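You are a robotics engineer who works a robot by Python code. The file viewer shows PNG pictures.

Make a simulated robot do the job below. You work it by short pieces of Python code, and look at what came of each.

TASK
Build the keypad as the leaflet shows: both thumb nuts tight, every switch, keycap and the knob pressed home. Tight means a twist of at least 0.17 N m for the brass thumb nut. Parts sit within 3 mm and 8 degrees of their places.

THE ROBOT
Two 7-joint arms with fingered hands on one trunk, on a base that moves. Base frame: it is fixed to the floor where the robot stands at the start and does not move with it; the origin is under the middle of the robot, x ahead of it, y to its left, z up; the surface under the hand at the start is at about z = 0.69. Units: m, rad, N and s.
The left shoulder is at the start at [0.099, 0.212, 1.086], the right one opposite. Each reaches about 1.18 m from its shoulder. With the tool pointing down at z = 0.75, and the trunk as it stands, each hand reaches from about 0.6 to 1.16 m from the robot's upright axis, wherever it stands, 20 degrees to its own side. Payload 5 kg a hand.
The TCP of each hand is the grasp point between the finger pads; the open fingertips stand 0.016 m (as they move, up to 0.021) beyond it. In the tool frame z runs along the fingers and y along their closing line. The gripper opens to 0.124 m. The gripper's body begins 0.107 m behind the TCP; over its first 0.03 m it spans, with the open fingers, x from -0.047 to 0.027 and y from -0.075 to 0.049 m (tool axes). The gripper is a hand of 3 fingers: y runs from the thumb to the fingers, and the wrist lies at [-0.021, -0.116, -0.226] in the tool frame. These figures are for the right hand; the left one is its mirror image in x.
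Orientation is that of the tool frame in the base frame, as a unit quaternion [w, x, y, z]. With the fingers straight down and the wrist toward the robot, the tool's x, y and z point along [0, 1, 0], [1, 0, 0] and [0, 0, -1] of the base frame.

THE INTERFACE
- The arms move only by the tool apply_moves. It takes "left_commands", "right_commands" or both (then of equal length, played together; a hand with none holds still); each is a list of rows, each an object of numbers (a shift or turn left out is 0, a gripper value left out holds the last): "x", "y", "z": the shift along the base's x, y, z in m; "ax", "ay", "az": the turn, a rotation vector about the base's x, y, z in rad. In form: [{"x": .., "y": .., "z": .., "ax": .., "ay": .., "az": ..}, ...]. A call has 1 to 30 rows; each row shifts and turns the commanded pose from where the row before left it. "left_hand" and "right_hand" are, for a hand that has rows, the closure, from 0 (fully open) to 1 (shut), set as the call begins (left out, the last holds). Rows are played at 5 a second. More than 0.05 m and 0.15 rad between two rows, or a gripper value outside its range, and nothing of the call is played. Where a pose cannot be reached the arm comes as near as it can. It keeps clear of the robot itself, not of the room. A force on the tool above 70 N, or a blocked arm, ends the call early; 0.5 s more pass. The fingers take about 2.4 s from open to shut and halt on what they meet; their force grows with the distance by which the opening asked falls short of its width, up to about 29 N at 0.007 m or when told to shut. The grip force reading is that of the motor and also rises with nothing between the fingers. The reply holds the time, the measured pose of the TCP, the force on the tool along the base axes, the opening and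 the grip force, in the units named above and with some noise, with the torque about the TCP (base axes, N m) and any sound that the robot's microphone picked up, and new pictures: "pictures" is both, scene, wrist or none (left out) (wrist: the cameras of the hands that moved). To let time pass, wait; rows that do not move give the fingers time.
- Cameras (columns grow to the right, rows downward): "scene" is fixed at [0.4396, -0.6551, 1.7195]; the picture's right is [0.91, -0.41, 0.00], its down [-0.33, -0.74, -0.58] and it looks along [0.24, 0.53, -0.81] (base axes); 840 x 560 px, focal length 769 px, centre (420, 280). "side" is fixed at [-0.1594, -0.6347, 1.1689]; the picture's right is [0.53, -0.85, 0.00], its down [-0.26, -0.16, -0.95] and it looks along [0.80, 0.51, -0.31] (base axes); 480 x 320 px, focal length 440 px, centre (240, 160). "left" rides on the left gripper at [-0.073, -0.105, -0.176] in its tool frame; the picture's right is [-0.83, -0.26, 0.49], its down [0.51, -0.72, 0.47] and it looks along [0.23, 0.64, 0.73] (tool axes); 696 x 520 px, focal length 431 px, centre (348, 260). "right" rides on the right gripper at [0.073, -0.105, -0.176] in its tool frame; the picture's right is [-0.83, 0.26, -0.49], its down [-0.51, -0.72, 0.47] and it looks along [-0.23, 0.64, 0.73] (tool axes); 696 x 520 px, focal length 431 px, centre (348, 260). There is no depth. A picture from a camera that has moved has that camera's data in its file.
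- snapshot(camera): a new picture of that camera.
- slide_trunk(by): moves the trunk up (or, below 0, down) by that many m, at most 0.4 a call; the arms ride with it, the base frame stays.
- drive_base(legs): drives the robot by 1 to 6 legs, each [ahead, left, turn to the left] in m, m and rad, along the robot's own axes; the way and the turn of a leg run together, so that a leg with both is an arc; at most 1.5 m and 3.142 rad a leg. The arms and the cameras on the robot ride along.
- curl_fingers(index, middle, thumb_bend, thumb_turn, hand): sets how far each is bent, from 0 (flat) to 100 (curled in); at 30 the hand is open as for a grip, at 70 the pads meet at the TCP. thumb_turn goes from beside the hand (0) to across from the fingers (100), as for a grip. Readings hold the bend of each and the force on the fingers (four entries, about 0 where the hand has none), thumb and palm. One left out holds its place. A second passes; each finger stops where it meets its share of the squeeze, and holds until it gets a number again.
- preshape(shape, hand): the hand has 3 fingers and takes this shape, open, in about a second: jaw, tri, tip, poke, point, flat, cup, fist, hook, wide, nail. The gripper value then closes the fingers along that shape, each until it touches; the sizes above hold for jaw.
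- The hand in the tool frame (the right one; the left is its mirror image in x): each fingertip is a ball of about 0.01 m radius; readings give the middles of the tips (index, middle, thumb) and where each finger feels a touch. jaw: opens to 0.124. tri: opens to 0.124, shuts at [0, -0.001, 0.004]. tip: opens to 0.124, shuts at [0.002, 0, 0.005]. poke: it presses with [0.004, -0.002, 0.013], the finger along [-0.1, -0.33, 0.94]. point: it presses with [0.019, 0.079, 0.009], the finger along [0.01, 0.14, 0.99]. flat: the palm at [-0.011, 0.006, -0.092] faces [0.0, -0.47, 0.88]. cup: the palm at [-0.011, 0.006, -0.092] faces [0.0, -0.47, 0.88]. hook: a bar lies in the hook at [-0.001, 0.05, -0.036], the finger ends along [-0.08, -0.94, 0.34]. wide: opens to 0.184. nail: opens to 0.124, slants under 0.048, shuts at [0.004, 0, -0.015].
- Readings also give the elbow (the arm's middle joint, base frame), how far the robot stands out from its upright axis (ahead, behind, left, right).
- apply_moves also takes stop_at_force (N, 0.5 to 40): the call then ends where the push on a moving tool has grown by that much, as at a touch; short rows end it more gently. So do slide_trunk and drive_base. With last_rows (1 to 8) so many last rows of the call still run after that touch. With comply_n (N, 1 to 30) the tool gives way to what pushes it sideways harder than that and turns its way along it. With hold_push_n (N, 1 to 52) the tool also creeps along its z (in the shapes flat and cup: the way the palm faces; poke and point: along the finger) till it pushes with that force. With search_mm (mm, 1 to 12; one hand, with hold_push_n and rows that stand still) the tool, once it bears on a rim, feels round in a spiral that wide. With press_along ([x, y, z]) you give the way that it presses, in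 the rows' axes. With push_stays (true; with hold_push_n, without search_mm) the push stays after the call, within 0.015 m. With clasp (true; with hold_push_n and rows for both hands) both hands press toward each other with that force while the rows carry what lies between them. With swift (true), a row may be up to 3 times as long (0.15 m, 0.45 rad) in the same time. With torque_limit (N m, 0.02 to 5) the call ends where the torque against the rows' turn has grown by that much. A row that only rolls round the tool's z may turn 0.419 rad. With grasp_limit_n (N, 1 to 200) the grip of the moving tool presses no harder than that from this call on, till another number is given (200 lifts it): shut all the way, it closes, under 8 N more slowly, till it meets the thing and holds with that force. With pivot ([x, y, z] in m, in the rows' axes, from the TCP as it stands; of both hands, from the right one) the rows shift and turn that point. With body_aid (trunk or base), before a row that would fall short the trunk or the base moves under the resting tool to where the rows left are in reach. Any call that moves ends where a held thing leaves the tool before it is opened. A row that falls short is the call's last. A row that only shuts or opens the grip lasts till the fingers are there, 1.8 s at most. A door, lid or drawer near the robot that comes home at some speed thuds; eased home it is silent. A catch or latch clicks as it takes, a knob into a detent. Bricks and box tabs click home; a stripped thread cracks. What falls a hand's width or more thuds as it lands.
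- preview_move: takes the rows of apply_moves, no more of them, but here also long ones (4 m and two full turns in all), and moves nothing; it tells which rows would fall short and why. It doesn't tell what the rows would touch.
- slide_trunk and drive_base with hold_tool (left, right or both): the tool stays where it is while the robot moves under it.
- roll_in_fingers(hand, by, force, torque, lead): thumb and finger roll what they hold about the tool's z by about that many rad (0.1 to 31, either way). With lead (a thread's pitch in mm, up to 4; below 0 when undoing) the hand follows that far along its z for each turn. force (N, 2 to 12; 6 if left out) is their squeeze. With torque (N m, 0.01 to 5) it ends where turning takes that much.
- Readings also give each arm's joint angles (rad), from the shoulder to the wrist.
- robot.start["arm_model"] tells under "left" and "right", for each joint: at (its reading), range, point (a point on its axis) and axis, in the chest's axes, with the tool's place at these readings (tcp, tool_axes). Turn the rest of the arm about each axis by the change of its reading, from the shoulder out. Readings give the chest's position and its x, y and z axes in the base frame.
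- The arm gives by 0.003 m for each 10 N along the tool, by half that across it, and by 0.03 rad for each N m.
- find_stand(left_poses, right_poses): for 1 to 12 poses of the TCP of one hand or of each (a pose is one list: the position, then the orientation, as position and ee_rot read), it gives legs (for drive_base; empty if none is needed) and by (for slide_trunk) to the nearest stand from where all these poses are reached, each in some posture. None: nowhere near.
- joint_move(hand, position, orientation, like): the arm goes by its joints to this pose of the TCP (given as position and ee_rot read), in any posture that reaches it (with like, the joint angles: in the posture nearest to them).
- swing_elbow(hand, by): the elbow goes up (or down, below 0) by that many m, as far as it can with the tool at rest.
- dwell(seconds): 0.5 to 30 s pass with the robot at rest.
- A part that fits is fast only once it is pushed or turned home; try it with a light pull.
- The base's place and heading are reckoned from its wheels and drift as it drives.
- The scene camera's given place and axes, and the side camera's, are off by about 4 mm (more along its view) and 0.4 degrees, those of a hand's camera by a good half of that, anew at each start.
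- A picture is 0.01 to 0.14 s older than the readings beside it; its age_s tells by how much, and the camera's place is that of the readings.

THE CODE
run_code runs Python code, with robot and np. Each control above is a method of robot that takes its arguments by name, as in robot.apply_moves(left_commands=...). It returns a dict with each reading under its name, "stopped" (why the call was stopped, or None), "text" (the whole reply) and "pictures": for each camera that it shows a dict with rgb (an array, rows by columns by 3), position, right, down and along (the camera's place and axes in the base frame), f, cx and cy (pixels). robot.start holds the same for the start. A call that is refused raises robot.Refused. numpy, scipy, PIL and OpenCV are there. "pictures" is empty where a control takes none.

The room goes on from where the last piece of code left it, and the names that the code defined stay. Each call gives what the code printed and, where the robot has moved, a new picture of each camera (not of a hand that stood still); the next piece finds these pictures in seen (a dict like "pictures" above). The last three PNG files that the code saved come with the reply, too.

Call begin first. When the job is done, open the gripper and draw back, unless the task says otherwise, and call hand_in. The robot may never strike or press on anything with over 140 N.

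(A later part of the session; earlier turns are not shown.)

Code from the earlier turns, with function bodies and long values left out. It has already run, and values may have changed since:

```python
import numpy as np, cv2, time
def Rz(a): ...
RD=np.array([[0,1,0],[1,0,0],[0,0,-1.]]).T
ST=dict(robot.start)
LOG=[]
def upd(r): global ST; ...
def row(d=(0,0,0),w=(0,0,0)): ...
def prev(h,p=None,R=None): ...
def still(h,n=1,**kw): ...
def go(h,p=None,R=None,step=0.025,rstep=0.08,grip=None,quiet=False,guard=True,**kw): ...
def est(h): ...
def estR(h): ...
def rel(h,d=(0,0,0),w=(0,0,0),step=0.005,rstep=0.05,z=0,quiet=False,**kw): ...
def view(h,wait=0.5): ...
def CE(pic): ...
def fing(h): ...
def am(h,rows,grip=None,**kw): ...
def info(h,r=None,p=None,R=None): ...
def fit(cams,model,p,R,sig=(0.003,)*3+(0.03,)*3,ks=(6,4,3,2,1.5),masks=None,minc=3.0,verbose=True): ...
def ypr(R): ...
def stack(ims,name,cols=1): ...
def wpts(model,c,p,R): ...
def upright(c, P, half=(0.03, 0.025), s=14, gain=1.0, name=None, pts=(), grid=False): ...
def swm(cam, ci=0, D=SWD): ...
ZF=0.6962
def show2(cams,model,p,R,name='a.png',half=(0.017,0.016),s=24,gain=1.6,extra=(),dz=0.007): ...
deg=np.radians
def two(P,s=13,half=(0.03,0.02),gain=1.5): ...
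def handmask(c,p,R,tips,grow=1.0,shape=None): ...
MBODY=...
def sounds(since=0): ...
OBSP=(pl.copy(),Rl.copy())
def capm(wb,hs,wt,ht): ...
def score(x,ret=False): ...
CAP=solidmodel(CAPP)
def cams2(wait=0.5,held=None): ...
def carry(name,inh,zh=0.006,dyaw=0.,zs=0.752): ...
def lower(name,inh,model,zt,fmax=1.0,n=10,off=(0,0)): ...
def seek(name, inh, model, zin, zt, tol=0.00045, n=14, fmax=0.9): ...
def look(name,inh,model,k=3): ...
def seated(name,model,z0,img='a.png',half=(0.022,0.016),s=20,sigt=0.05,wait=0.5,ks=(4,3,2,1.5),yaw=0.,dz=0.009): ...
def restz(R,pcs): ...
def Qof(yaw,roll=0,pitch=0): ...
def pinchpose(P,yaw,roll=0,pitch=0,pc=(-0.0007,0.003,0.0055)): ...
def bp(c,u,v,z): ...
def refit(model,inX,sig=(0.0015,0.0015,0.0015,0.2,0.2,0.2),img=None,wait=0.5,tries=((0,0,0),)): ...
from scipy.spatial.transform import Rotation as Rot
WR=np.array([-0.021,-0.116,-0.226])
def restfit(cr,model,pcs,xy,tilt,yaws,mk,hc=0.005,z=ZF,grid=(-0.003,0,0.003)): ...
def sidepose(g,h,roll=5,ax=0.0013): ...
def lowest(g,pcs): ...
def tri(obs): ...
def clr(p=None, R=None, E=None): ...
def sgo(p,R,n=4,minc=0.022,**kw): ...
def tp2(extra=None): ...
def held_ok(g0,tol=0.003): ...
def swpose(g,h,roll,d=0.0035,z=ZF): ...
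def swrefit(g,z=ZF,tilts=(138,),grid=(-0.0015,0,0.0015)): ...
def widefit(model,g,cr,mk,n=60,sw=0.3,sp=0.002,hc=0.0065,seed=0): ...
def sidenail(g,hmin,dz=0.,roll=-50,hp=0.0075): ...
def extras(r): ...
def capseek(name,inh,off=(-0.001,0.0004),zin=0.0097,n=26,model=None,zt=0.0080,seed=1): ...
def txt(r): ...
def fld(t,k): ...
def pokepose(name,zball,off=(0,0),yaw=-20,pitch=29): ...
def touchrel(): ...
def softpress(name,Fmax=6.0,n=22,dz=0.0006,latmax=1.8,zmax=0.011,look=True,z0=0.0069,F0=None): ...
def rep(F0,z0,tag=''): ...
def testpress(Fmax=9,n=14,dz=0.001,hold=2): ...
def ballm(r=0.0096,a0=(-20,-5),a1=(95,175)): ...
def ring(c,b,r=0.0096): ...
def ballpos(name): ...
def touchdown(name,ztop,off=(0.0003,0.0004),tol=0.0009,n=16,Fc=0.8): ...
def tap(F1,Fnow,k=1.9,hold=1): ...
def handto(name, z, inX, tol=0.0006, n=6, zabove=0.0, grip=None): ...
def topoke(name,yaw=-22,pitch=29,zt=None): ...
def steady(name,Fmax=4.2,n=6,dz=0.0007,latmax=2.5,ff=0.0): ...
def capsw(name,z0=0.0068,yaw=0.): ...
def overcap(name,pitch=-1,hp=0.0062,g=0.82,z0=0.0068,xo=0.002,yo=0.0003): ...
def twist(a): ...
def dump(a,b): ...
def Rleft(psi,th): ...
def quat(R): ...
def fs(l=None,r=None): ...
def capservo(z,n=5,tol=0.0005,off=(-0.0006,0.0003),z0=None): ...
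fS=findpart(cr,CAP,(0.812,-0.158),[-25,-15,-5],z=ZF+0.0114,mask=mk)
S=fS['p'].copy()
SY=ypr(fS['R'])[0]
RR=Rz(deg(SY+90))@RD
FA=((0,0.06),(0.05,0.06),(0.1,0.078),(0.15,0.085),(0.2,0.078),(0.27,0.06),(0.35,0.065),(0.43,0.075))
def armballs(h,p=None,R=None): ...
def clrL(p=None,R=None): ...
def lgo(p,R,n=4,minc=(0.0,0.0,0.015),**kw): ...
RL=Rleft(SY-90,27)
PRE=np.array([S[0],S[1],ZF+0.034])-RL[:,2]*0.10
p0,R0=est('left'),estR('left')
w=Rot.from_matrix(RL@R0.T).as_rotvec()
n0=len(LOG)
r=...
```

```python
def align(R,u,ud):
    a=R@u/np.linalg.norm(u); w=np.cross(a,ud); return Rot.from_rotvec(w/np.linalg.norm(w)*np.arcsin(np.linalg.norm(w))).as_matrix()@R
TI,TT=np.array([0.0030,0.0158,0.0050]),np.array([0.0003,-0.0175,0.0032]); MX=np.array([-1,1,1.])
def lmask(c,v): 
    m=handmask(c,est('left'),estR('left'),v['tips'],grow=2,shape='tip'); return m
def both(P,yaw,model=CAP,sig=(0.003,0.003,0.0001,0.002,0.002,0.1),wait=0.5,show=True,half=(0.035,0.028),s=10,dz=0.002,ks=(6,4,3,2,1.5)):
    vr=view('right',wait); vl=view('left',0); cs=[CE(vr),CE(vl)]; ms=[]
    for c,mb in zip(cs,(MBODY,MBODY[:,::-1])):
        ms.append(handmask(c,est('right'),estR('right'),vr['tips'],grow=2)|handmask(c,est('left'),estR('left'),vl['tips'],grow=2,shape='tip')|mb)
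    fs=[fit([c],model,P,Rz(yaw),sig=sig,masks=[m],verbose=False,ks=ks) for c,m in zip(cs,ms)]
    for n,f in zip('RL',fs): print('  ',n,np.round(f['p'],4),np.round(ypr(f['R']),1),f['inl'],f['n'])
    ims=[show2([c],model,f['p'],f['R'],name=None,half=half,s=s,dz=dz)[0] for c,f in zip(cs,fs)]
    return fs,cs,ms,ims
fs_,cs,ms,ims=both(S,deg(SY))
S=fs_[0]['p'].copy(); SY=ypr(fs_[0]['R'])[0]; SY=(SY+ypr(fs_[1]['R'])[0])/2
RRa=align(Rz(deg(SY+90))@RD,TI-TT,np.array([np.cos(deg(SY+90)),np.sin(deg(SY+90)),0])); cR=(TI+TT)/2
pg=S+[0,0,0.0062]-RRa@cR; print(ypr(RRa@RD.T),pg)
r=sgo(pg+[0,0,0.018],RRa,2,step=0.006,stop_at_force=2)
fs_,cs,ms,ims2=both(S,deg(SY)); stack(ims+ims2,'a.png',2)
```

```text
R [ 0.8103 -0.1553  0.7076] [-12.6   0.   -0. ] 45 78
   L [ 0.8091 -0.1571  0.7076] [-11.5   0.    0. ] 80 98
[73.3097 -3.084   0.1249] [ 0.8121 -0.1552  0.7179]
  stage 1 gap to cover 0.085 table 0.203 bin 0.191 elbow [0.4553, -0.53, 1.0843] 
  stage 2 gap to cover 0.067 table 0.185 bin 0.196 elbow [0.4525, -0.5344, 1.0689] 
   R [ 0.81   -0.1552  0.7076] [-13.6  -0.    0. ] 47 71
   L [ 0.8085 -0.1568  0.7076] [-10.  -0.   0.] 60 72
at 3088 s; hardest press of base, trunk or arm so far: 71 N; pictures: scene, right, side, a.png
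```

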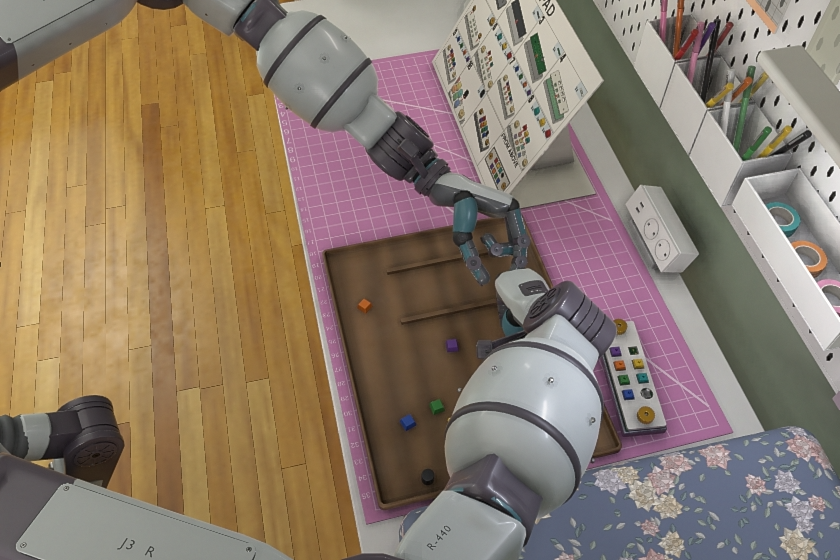

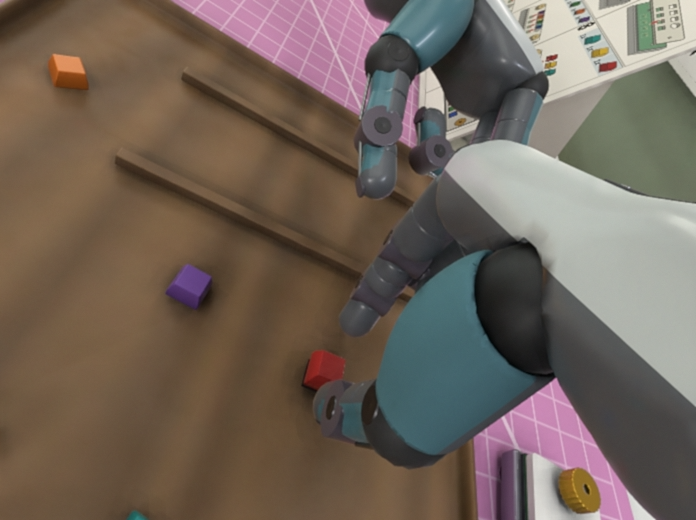

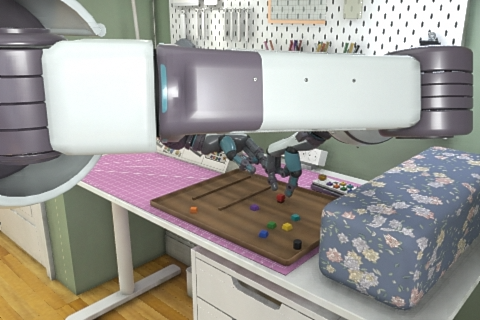

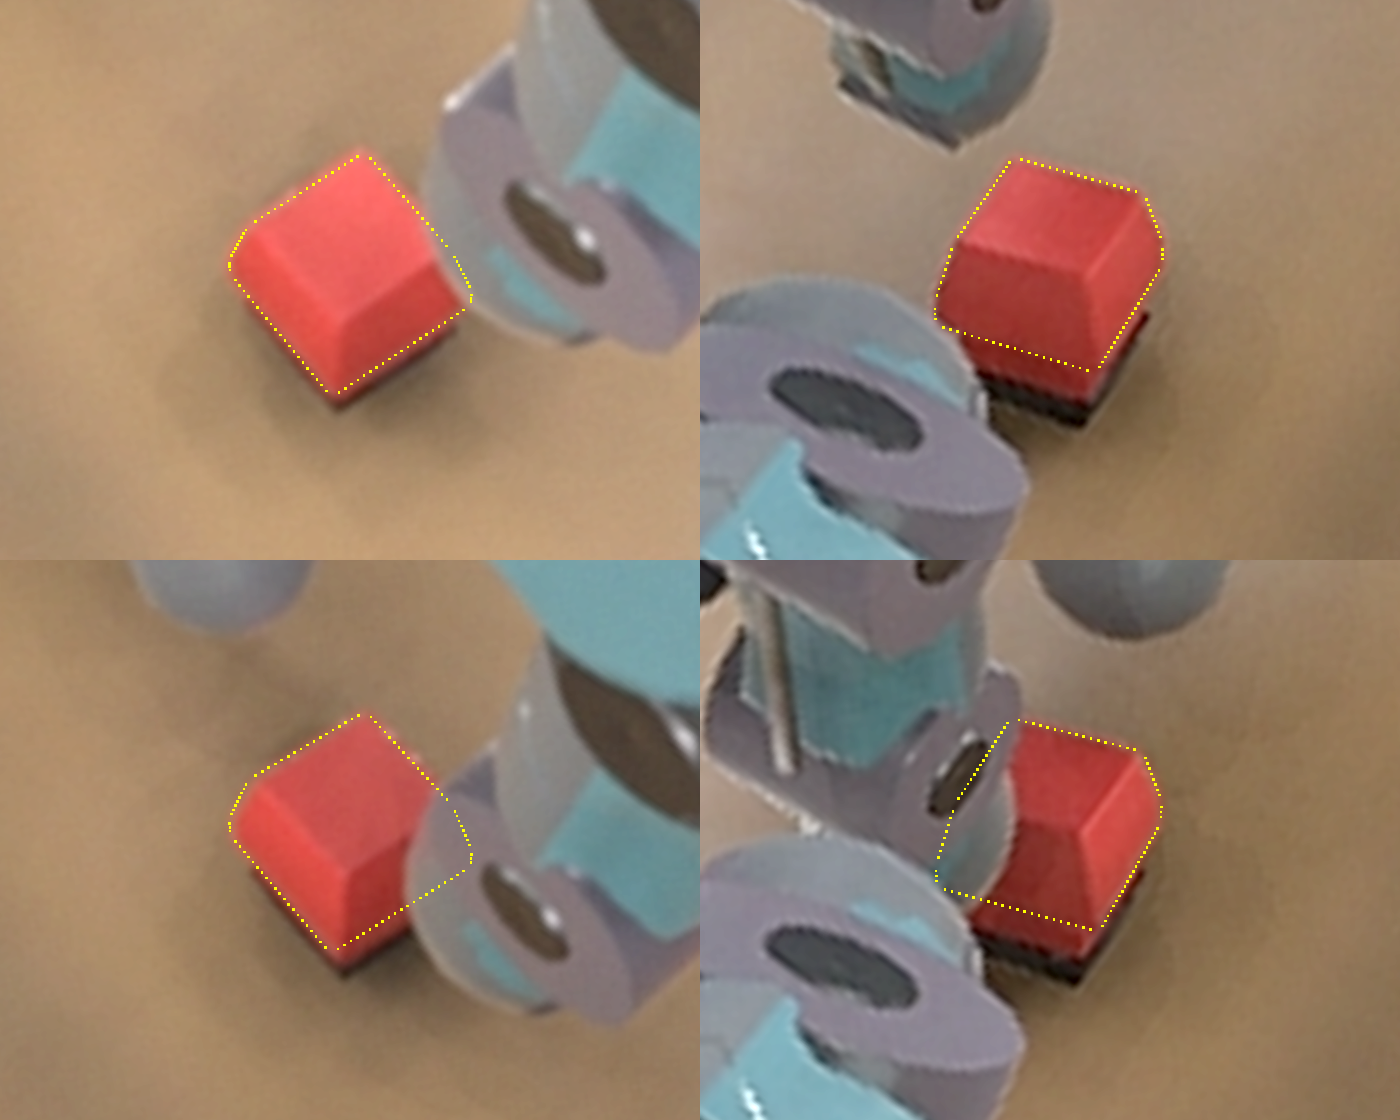

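```python
n0=len(LOG)
S=fs_[0]['p'].copy(); pg=S+[0,0,0.0060]-RRa@cR
r=sgo(pg,RRa,2,step=0.003,stop_at_force=2); info('right'); fing('right')
if r and max(ST['right_finger forces'])<0.5:
    still('right',3,grip=0.84); i1,vr,vl=two(S+[0,0,0.003],s=10,half=(0.035,0.028))
    r=still('right',9,grip=1.0,grasp_limit_n=5); info('right'); fing('right'); print(ST['right_touch'])
    i2,vr,vl=two(S+[0,0,0.003],s=10,half=(0.035,0.028)); stack(i1+i2,'a.png',2)
print(sounds(n0))
```

```text
stage 1 gap to cover 0.062 table 0.176 bin 0.198 elbow [0.4534, -0.534, 1.0717] 
  stage 2 gap to cover 0.054 table 0.167 bin 0.200 elbow [0.4524, -0.5319, 1.0651] 
R t=3090.6 p=[ 0.8111 -0.1559  0.7176] est=[ 0.8116 -0.1552  0.7177] F=[0.1, -1.6, 0.8] T=[-0.01, 0.0, 0.03] gap=0.0259 gf=0.0 elz=1.07
  tips [[0.0021, 0.0228, 0.0065], [-0.0133, -0.0051, -0.0575], [0.0, -0.0245, 0.0024]] forces [0.0, 0.1, 0.0, 0.0, 0.0, 0.0] gap 0.0259 gf 0.0
R t=3094.8 p=[ 0.811  -0.1559  0.7176] est=[ 0.8116 -0.1552  0.7177] F=[-0.6, 0.0, -0.2] T=[0.02, -0.03, 0.0] gap=0.0149 gf=5.2 elz=1.07
  tips [[0.0036, 0.0143, 0.0054], [-0.0125, -0.0041, -0.0681], [-0.0001, -0.0181, 0.0036]] forces [4.6, 0.0, 0.0, 0.1, 4.7, 0.0] gap 0.0149 gf 5.2
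[[0.002, 0.0087, 0.0043], None, [0.0005, -0.0098, 0.0042]]
[]
at 3095 s; hardest press of base, trunk or arm so far: 71 N; pictures: scene, right, side, a.png
```

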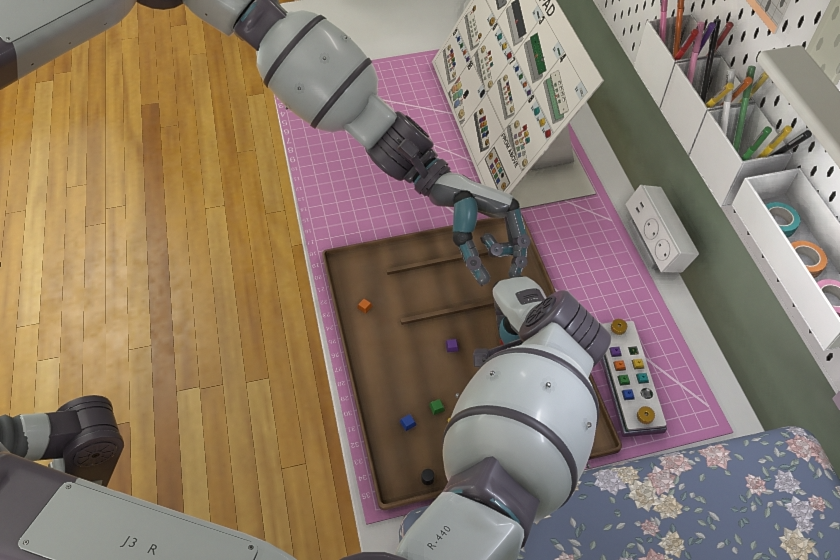

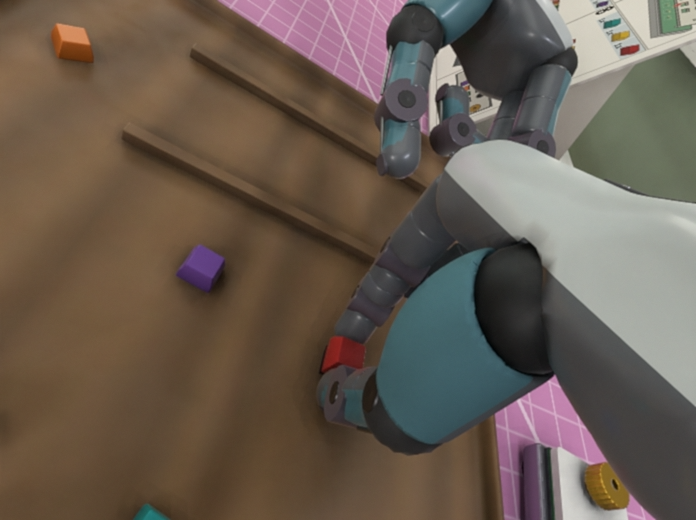

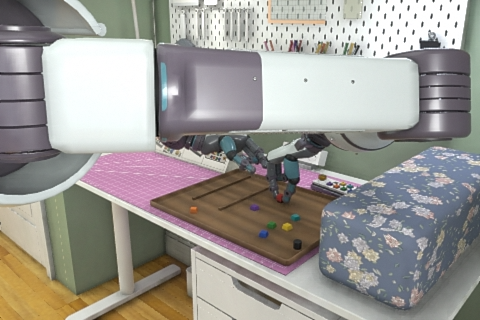

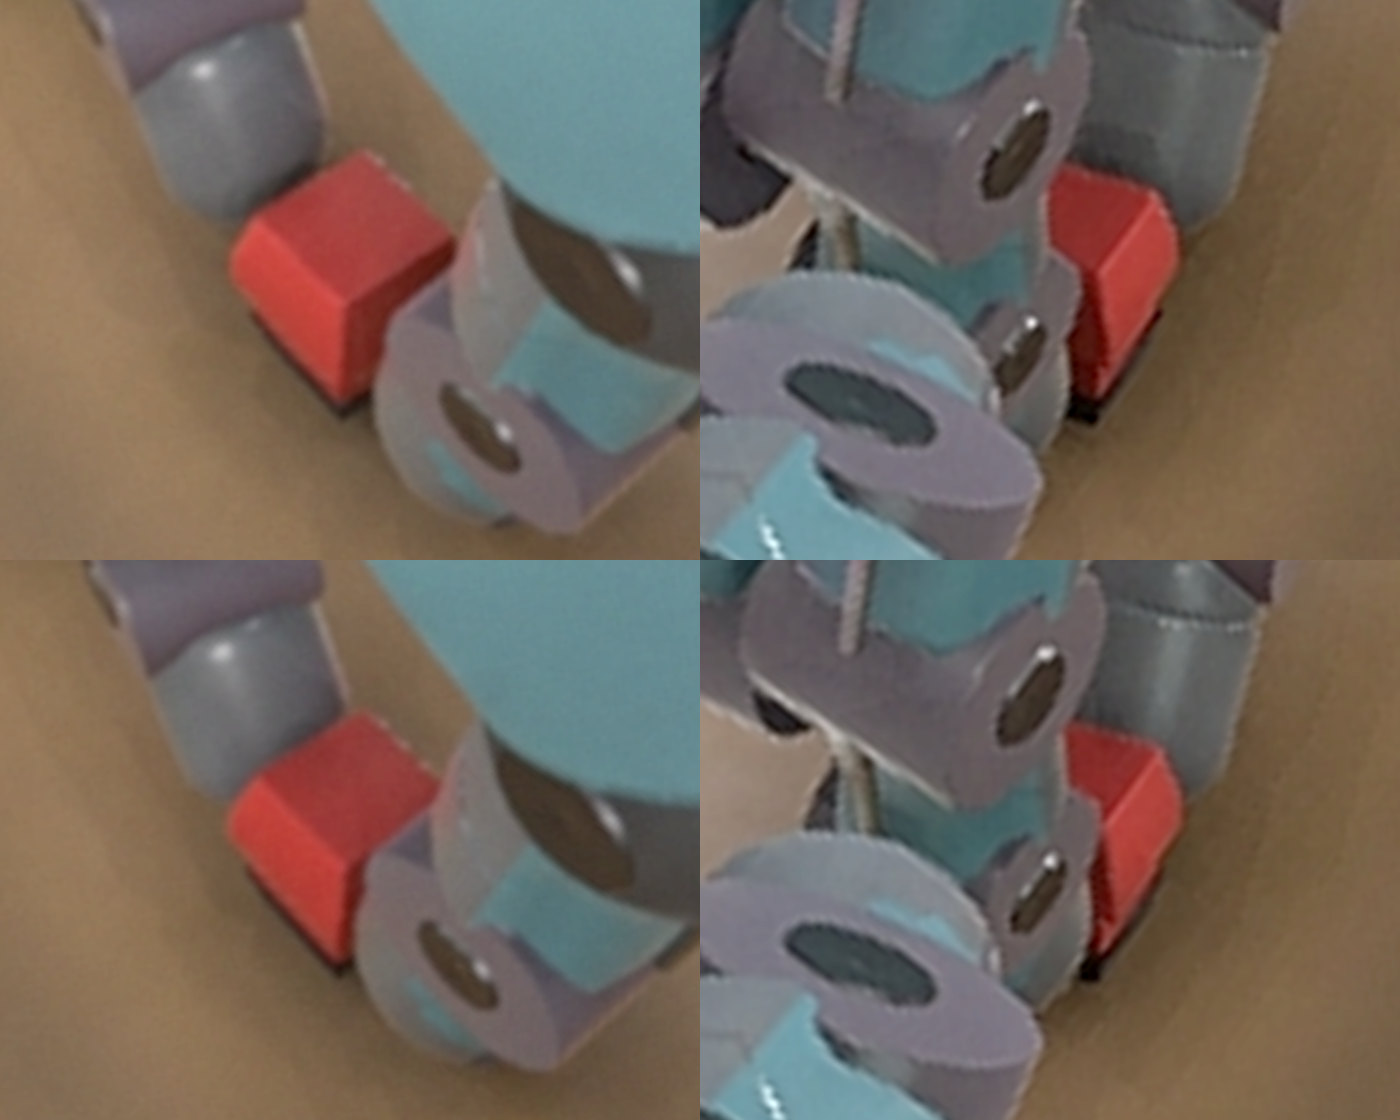

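```python
n0=len(LOG); pR0=est('right')
still('right',5,grip=1.0,grasp_limit_n=12); fing('right')
rel('right',(0,0,0.028),step=0.004,quiet=True); fing('right'); lift=est('right')[2]-pR0[2]; print('lift',lift)
SL=np.array([0.8088,-0.1570,ZF+lift])+np.r_[(est('right')-pR0)[:2],0]   # switch bottom centre, in the left arm's reckoning
ydir=np.array([np.cos(deg(SY)),np.sin(deg(SY)),0]); back=np.array([-ydir[1],ydir[0],0])
RLa=align(Rleft(SY-90,27),(TI-TT)*MX,ydir); cL=cR*MX; pL=SL+[0,0,0.0040]-RLa@cL; print(pL,back,clrL(pL,RLa))
still('left',3,grip=0.75)
r=lgo(pL+back*0.075+[0,0,0.012],RLa,2,minc=(0,-0.01,0.03),stop_at_force=3,step=0.008)
if r: r=lgo(pL+back*0.04,RLa,2,minc=(0,-0.01,0.03),stop_at_force=2,step=0.006)
info('left'); fing('left'); fing('right')
fs_,cs,ms,ims=both(SL+[0,0,0.0114],deg(SY),sig=(0.002,0.002,0.0005,0.03,0.03,0.05),half=(0.05,0.04),s=7,dz=-0.003); stack(ims,'a.png',2); print(sounds(n0))
```

```text
tips [[0.0036, 0.0143, 0.0054], [-0.0132, -0.0026, -0.0711], [-0.0003, -0.0172, 0.0029]] forces [10.1, 0.0, 0.0, 0.1, 10.1, 0.1] gap 0.0132 gf 12.3
  tips [[0.0036, 0.0143, 0.0054], [-0.0132, -0.0026, -0.0711], [-0.0003, -0.0172, 0.0029]] forces [10.3, 0.0, 0.0, 0.0, 10.3, 0.0] gap 0.0131 gf 11.7
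lift 0.028088535839319806
[ 0.8103 -0.1529  0.7286] [0.2088 0.9779 0.    ] (0.017, 0.099, 0.063, array([0.726, 0.07 , 0.818]))
  stage 1 gap to table 0.046 leaflet 0.026 right arm 0.123 elbow [0.5084, 0.4544, 1.0588]  []
  stage 2 gap to table 0.029 leaflet 0.036 right arm 0.124 elbow [0.493, 0.4658, 1.0066]  []
  stage 1 gap to table 0.023 leaflet 0.049 right arm 0.110 elbow [0.4979, 0.4559, 0.9913]  []
  stage 2 gap to table 0.017 leaflet 0.063 right arm 0.097 elbow [0.4954, 0.4473, 0.976]  []
L t=3104.0 p=[ 0.818  -0.1135  0.7285] est=[ 0.8185 -0.1137  0.7286] F=[-0.6, -0.1, -0.6] T=[-0.04, 0.0, 0.02] gap=0.0331 gf=0.1 elz=0.98
  tips [[-0.0015, 0.0258, 0.0047], [0.0138, -0.0049, -0.0563], [0.0006, -0.0275, 0.0029]] forces [0.0, 0.1, 0.0, 0.1, 0.0, 0.1] gap 0.0331 gf 0.1
  tips [[0.0036, 0.0143, 0.0054], [-0.0132, -0.0026, -0.0711], [-0.0003, -0.0172, 0.0029]] forces [10.4, 0.0, 0.1, 0.0, 10.3, 0.0] gap 0.0131 gf 11.6
   R [ 0.81   -0.1541  0.7359] [-14.7   0.7   0.2] 31 40
   L [ 0.8082 -0.1559  0.7356] [-10.2  -0.2  -0.5] 9 32
[]
at 3105 s; hardest press of base, trunk or arm so far: 71 N; pictures: scene, right, left, side, a.png
```

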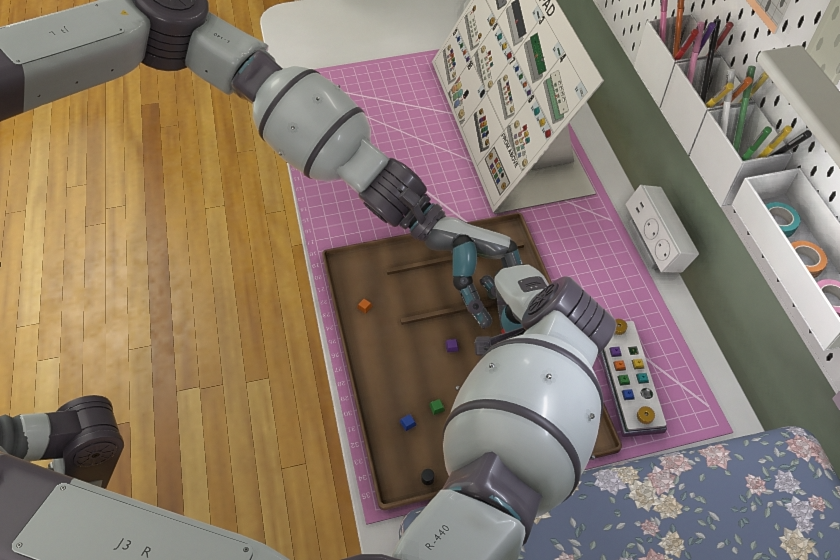

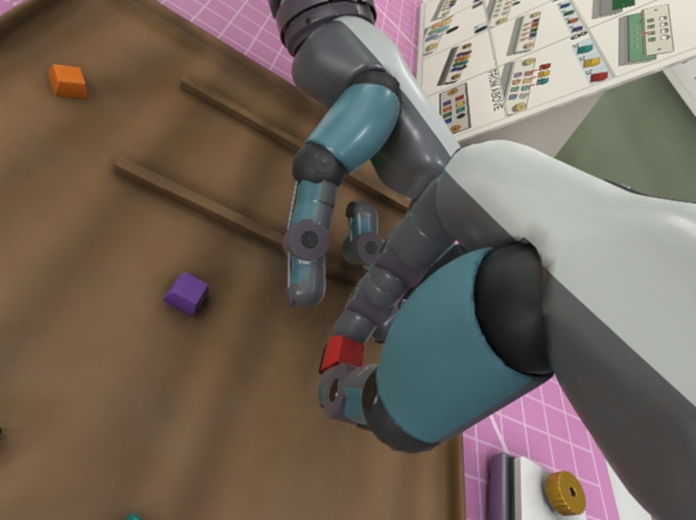

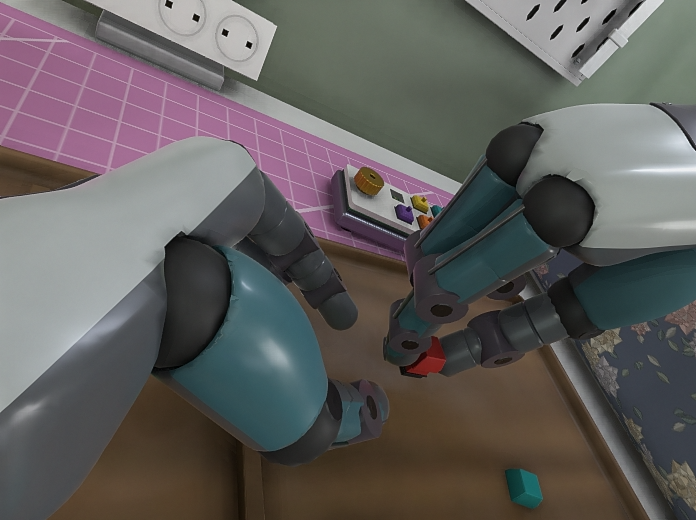

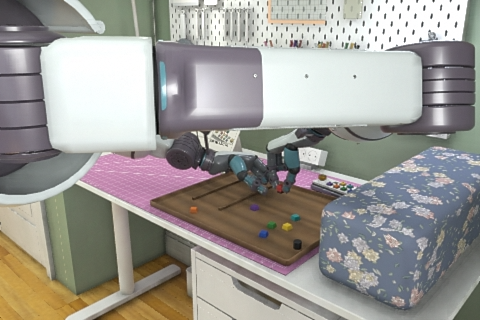

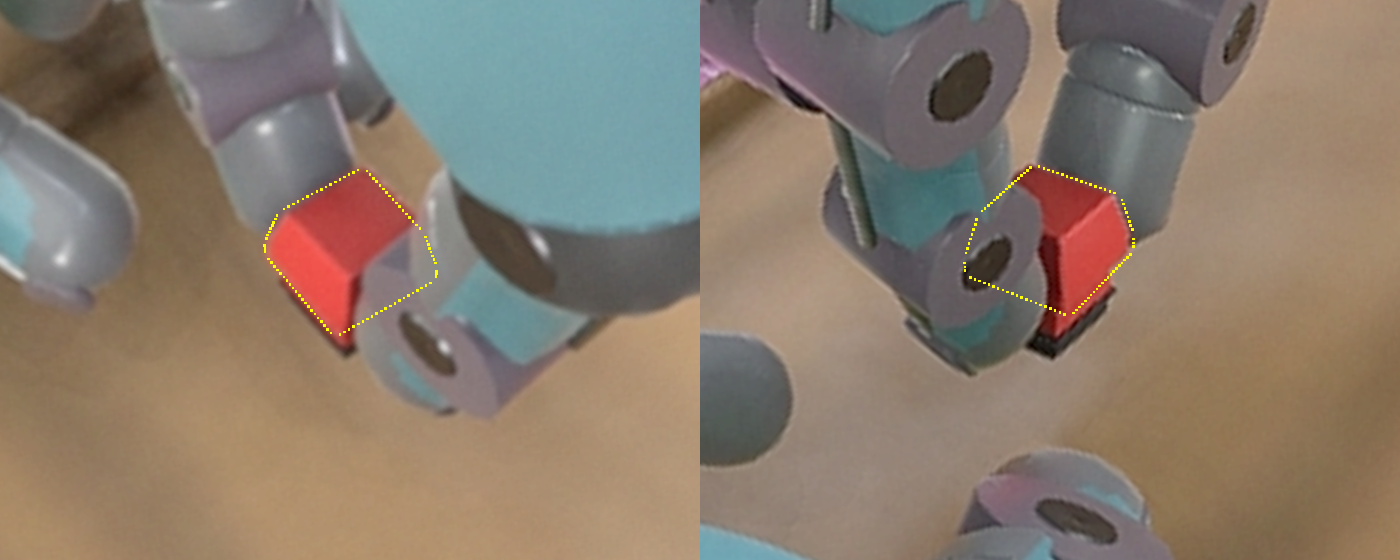

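```python
n0=len(LOG); ims=[]
for dd in (0.02,0.0):
    r=lgo(pL+back*dd,RLa,1,minc=(0,-0.01,0.03),stop_at_force=1.5,step=0.004); fing('left'); fing('right')
    i1,vr,vl=two(SL+[0,0,0.008],s=7,half=(0.05,0.04)); ims+=i1
    if not r or max(ST['left_finger forces'])>0.5: break
info('left'); stack(ims,'a.png',2); print(sounds(n0))
```

```text
stage 1 gap to table 0.017 leaflet 0.081 right arm 0.079 elbow [0.4971, 0.4383, 0.9592]  []
  tips [[-0.0015, 0.0258, 0.0047], [0.0138, -0.0049, -0.0563], [0.0006, -0.0275, 0.0029]] forces [0.0, 0.0, 0.1, 0.0, 0.1, 0.2] gap 0.0331 gf 0.0
  tips [[0.0036, 0.0143, 0.0054], [-0.0132, -0.0026, -0.0711], [-0.0003, -0.0172, 0.0029]] forces [10.5, 0.0, 0.1, 0.0, 10.3, 0.1] gap 0.0131 gf 11.4
  stage 1 gap to table 0.017 leaflet 0.099 right arm 0.063 elbow [0.4934, 0.4283, 0.9416]  []
  tips [[-0.0015, 0.0258, 0.0047], [0.0138, -0.0049, -0.0563], [0.0006, -0.0275, 0.0029]] forces [0.0, 0.1, 0.0, 0.1, 0.1, 0.1] gap 0.0331 gf 0.0
  tips [[0.0036, 0.0143, 0.0054], [-0.0132, -0.0026, -0.0711], [-0.0003, -0.0172, 0.0029]] forces [10.5, 0.0, 0.0, 0.1, 10.3, 0.1] gap 0.0131 gf 11.8
L t=3108.6 p=[ 0.8098 -0.1533  0.7303] est=[ 0.8101 -0.153   0.7288] F=[0.7, 0.0, 0.8] T=[-0.01, -0.02, 0.0] gap=0.0331 gf=0.0 elz=0.94
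[]
at 3109 s; hardest press of base, trunk or arm so far: 71 N; pictures: scene, left, side, a.png
```

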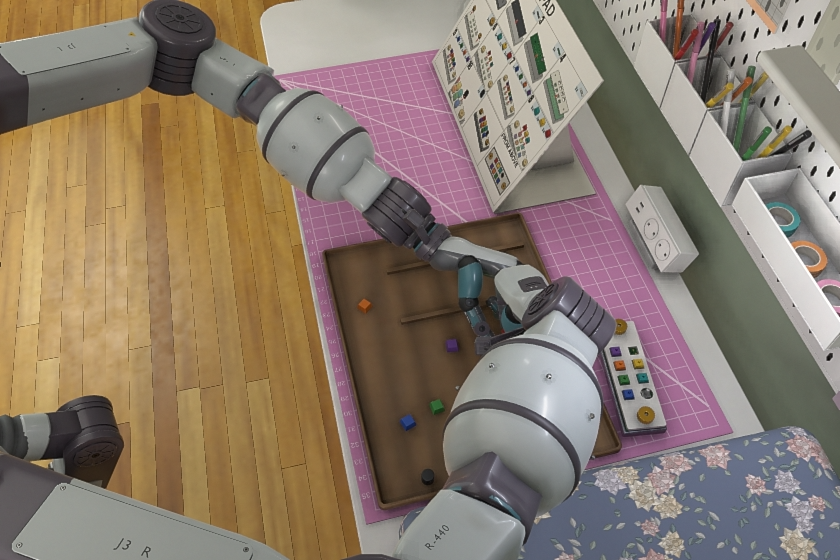

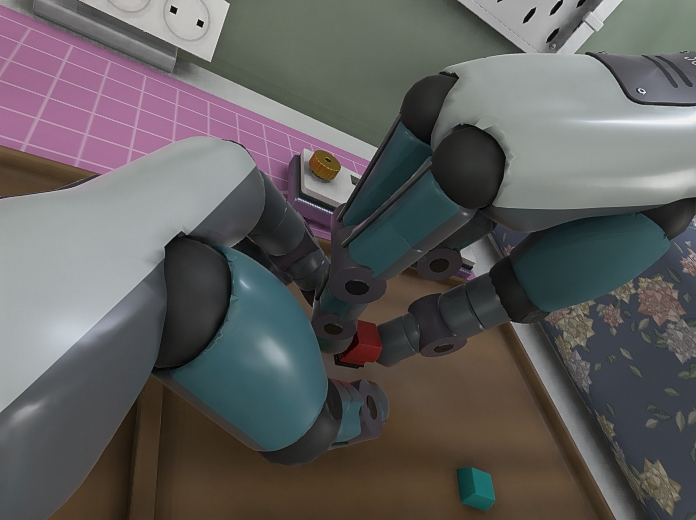

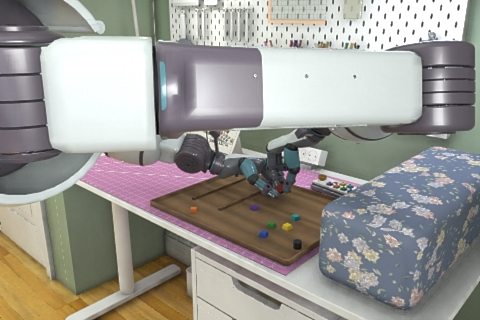

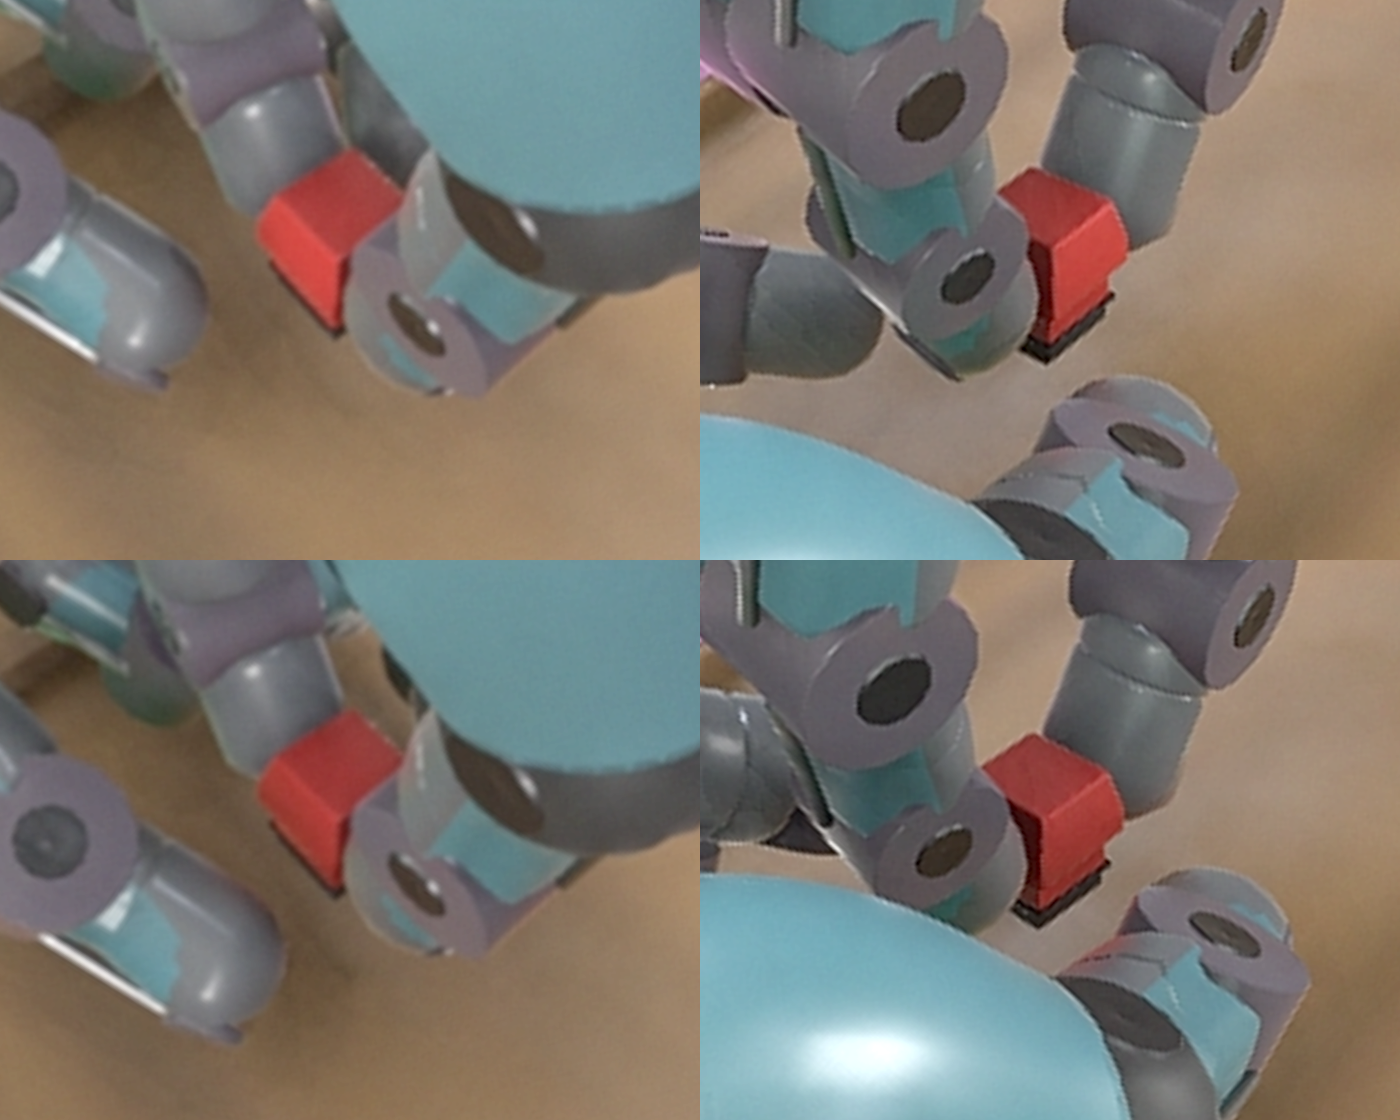

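```python
still('left',4,grip=0.85); fing('left')
vr=view('right'); vl=view('left',0); cr,cl=CE(vr),CE(vl)
def circ(c,P,r,n=40):
    d=P-c['position']; d/=np.linalg.norm(d); a=np.cross(d,[0,0,1.]); a/=np.linalg.norm(a); b=np.cross(d,a); t=np.linspace(0,2*np.pi,n)[:,None]
    return P+r*(np.cos(t)*a+np.sin(t)*b)
DRL=np.array([0.0012,0.0018,0])
tl=est('left')+np.array(vl['tips'])@estR('left').T; tr=est('right')+np.array(vr['tips'])@estR('right').T
print('left tips rel switch bottom',np.round((tl[[0,2]]-SL)@Rz(deg(SY))*1000,1))
ims=[]
for c,o in ((cr,DRL),(cl,0*DRL)):
    P=SL+o; pts=[wpts(CAP,c,P+[0,0,0.0114],Rz(deg(SY))),wpts(swm,c,P,Rz(deg(SY))),circ(c,tl[2]+o,0.0105),circ(c,tr[2]-DRL+o,0.0105),circ(c,tr[0]-DRL+o,0.009)]
    ims.append(upright(c,P+[0,0,0.008],(0.032,0.028),12,1.5,pts=pts)['im'])
stack(ims,'a.png',2)
```

```text
tips [[-0.0023, 0.0187, 0.005], [0.0132, -0.0039, -0.0585], [0.0002, -0.0196, 0.0027]] forces [0.1, 0.1, 0.0, 0.0, 0.0, 0.1] gap 0.0201 gf 0.1
left tips rel switch bottom [[ 19.1  -0.    5. ]
 [-19.3  -0.    5.4]]
at 3112 s; hardest press of base, trunk or arm so far: 71 N; pictures: scene, left, side, a.png
```

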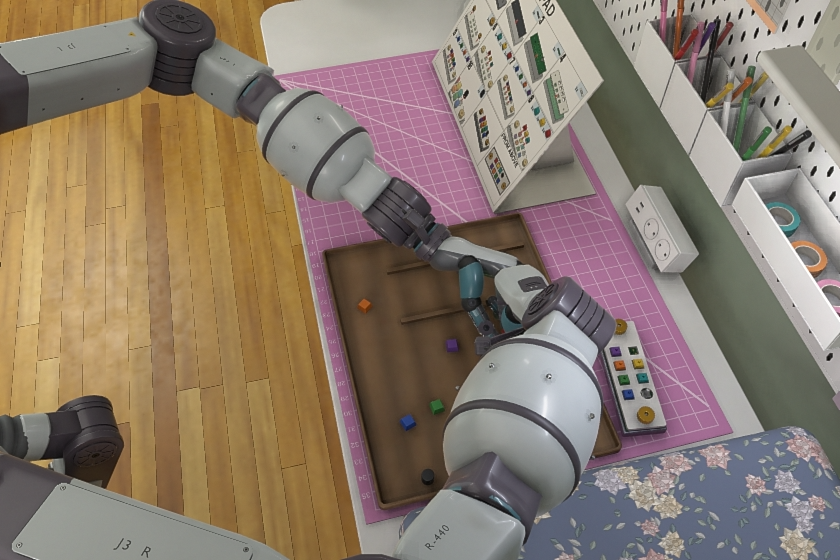

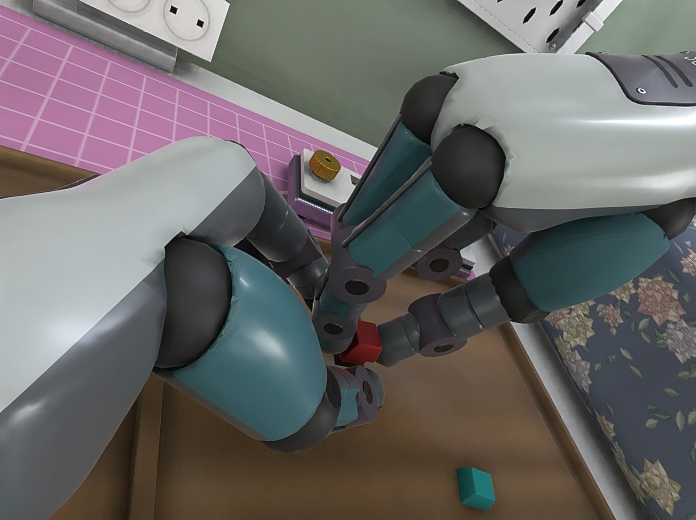

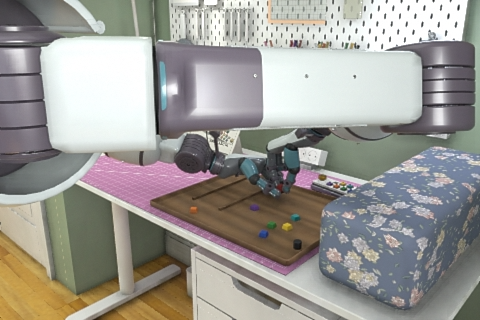

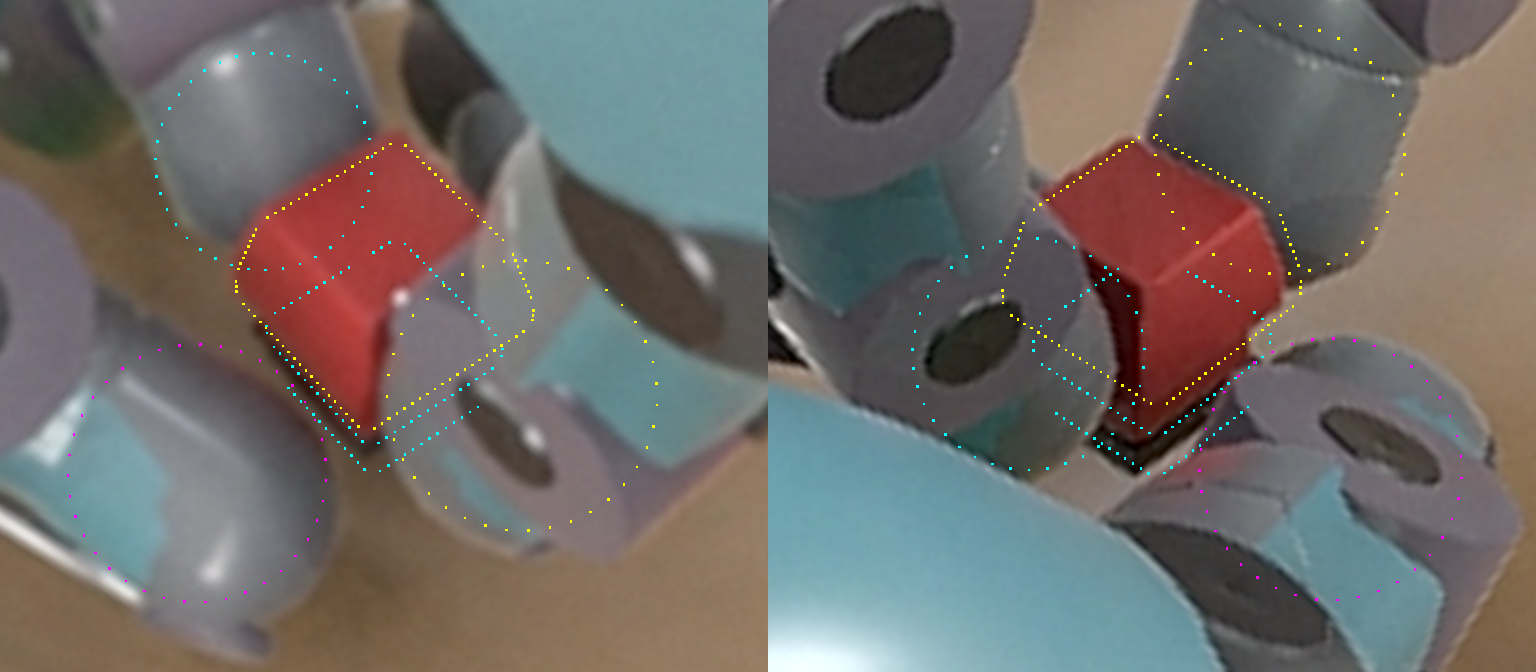

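```python
n0=len(LOG)
am('left',[row(back*0.0013+np.array([0,0,-0.0008])),row()])
def st2(tag=''):
    robot_r=upd(robot.dwell(seconds=0.6)); Rs=Rz(deg(SY))
    print(tag,'L F',np.round(Rs.T@ST['left_mean force'],1),ST['left_finger forces'][0],ST['left_finger forces'][4],ST['left_finger_gap'],'| R F',np.round(Rs.T@ST['right_mean force'],1),ST['right_finger forces'][0],ST['right_finger forces'][4],ST['right_finger_gap'],'z',np.round([est('left')[2],est('right')[2]],4),sounds(n0))
st2('open')
still('left',9,grip=1.0,grasp_limit_n=4); st2('4N'); fing('left'); print(ST['left_touch'])
i1,vr,vl=two(SL+[0,0,0.008],s=12,half=(0.032,0.028)); stack(i1,'a.png',2)
```

```text
open L F [0.3 0.1 0. ] 0.0 0.0 0.0201 | R F [-0.3 -0.2  0.1] 10.5 10.2 0.0129 z [0.7296 0.7458] []
4N L F [-0.4 -0.2 -0. ] 2.5 2.8 0.0148 | R F [0.7 0.2 1. ] 11.0 11.0 0.0126 z [0.7296 0.7458] []
  tips [[-0.0033, 0.0162, 0.0056], [0.0133, -0.0036, -0.0657], [-0.0001, -0.0156, 0.0035]] forces [2.5, 0.1, 0.0, 0.0, 2.8, 0.0] gap 0.0148 gf 3.7
[[-0.0035, 0.0089, 0.0022], None, [-0.003, -0.0074, 0.0033]]
at 3116 s; hardest press of base, trunk or arm so far: 71 N; pictures: scene, left, side, a.png
```

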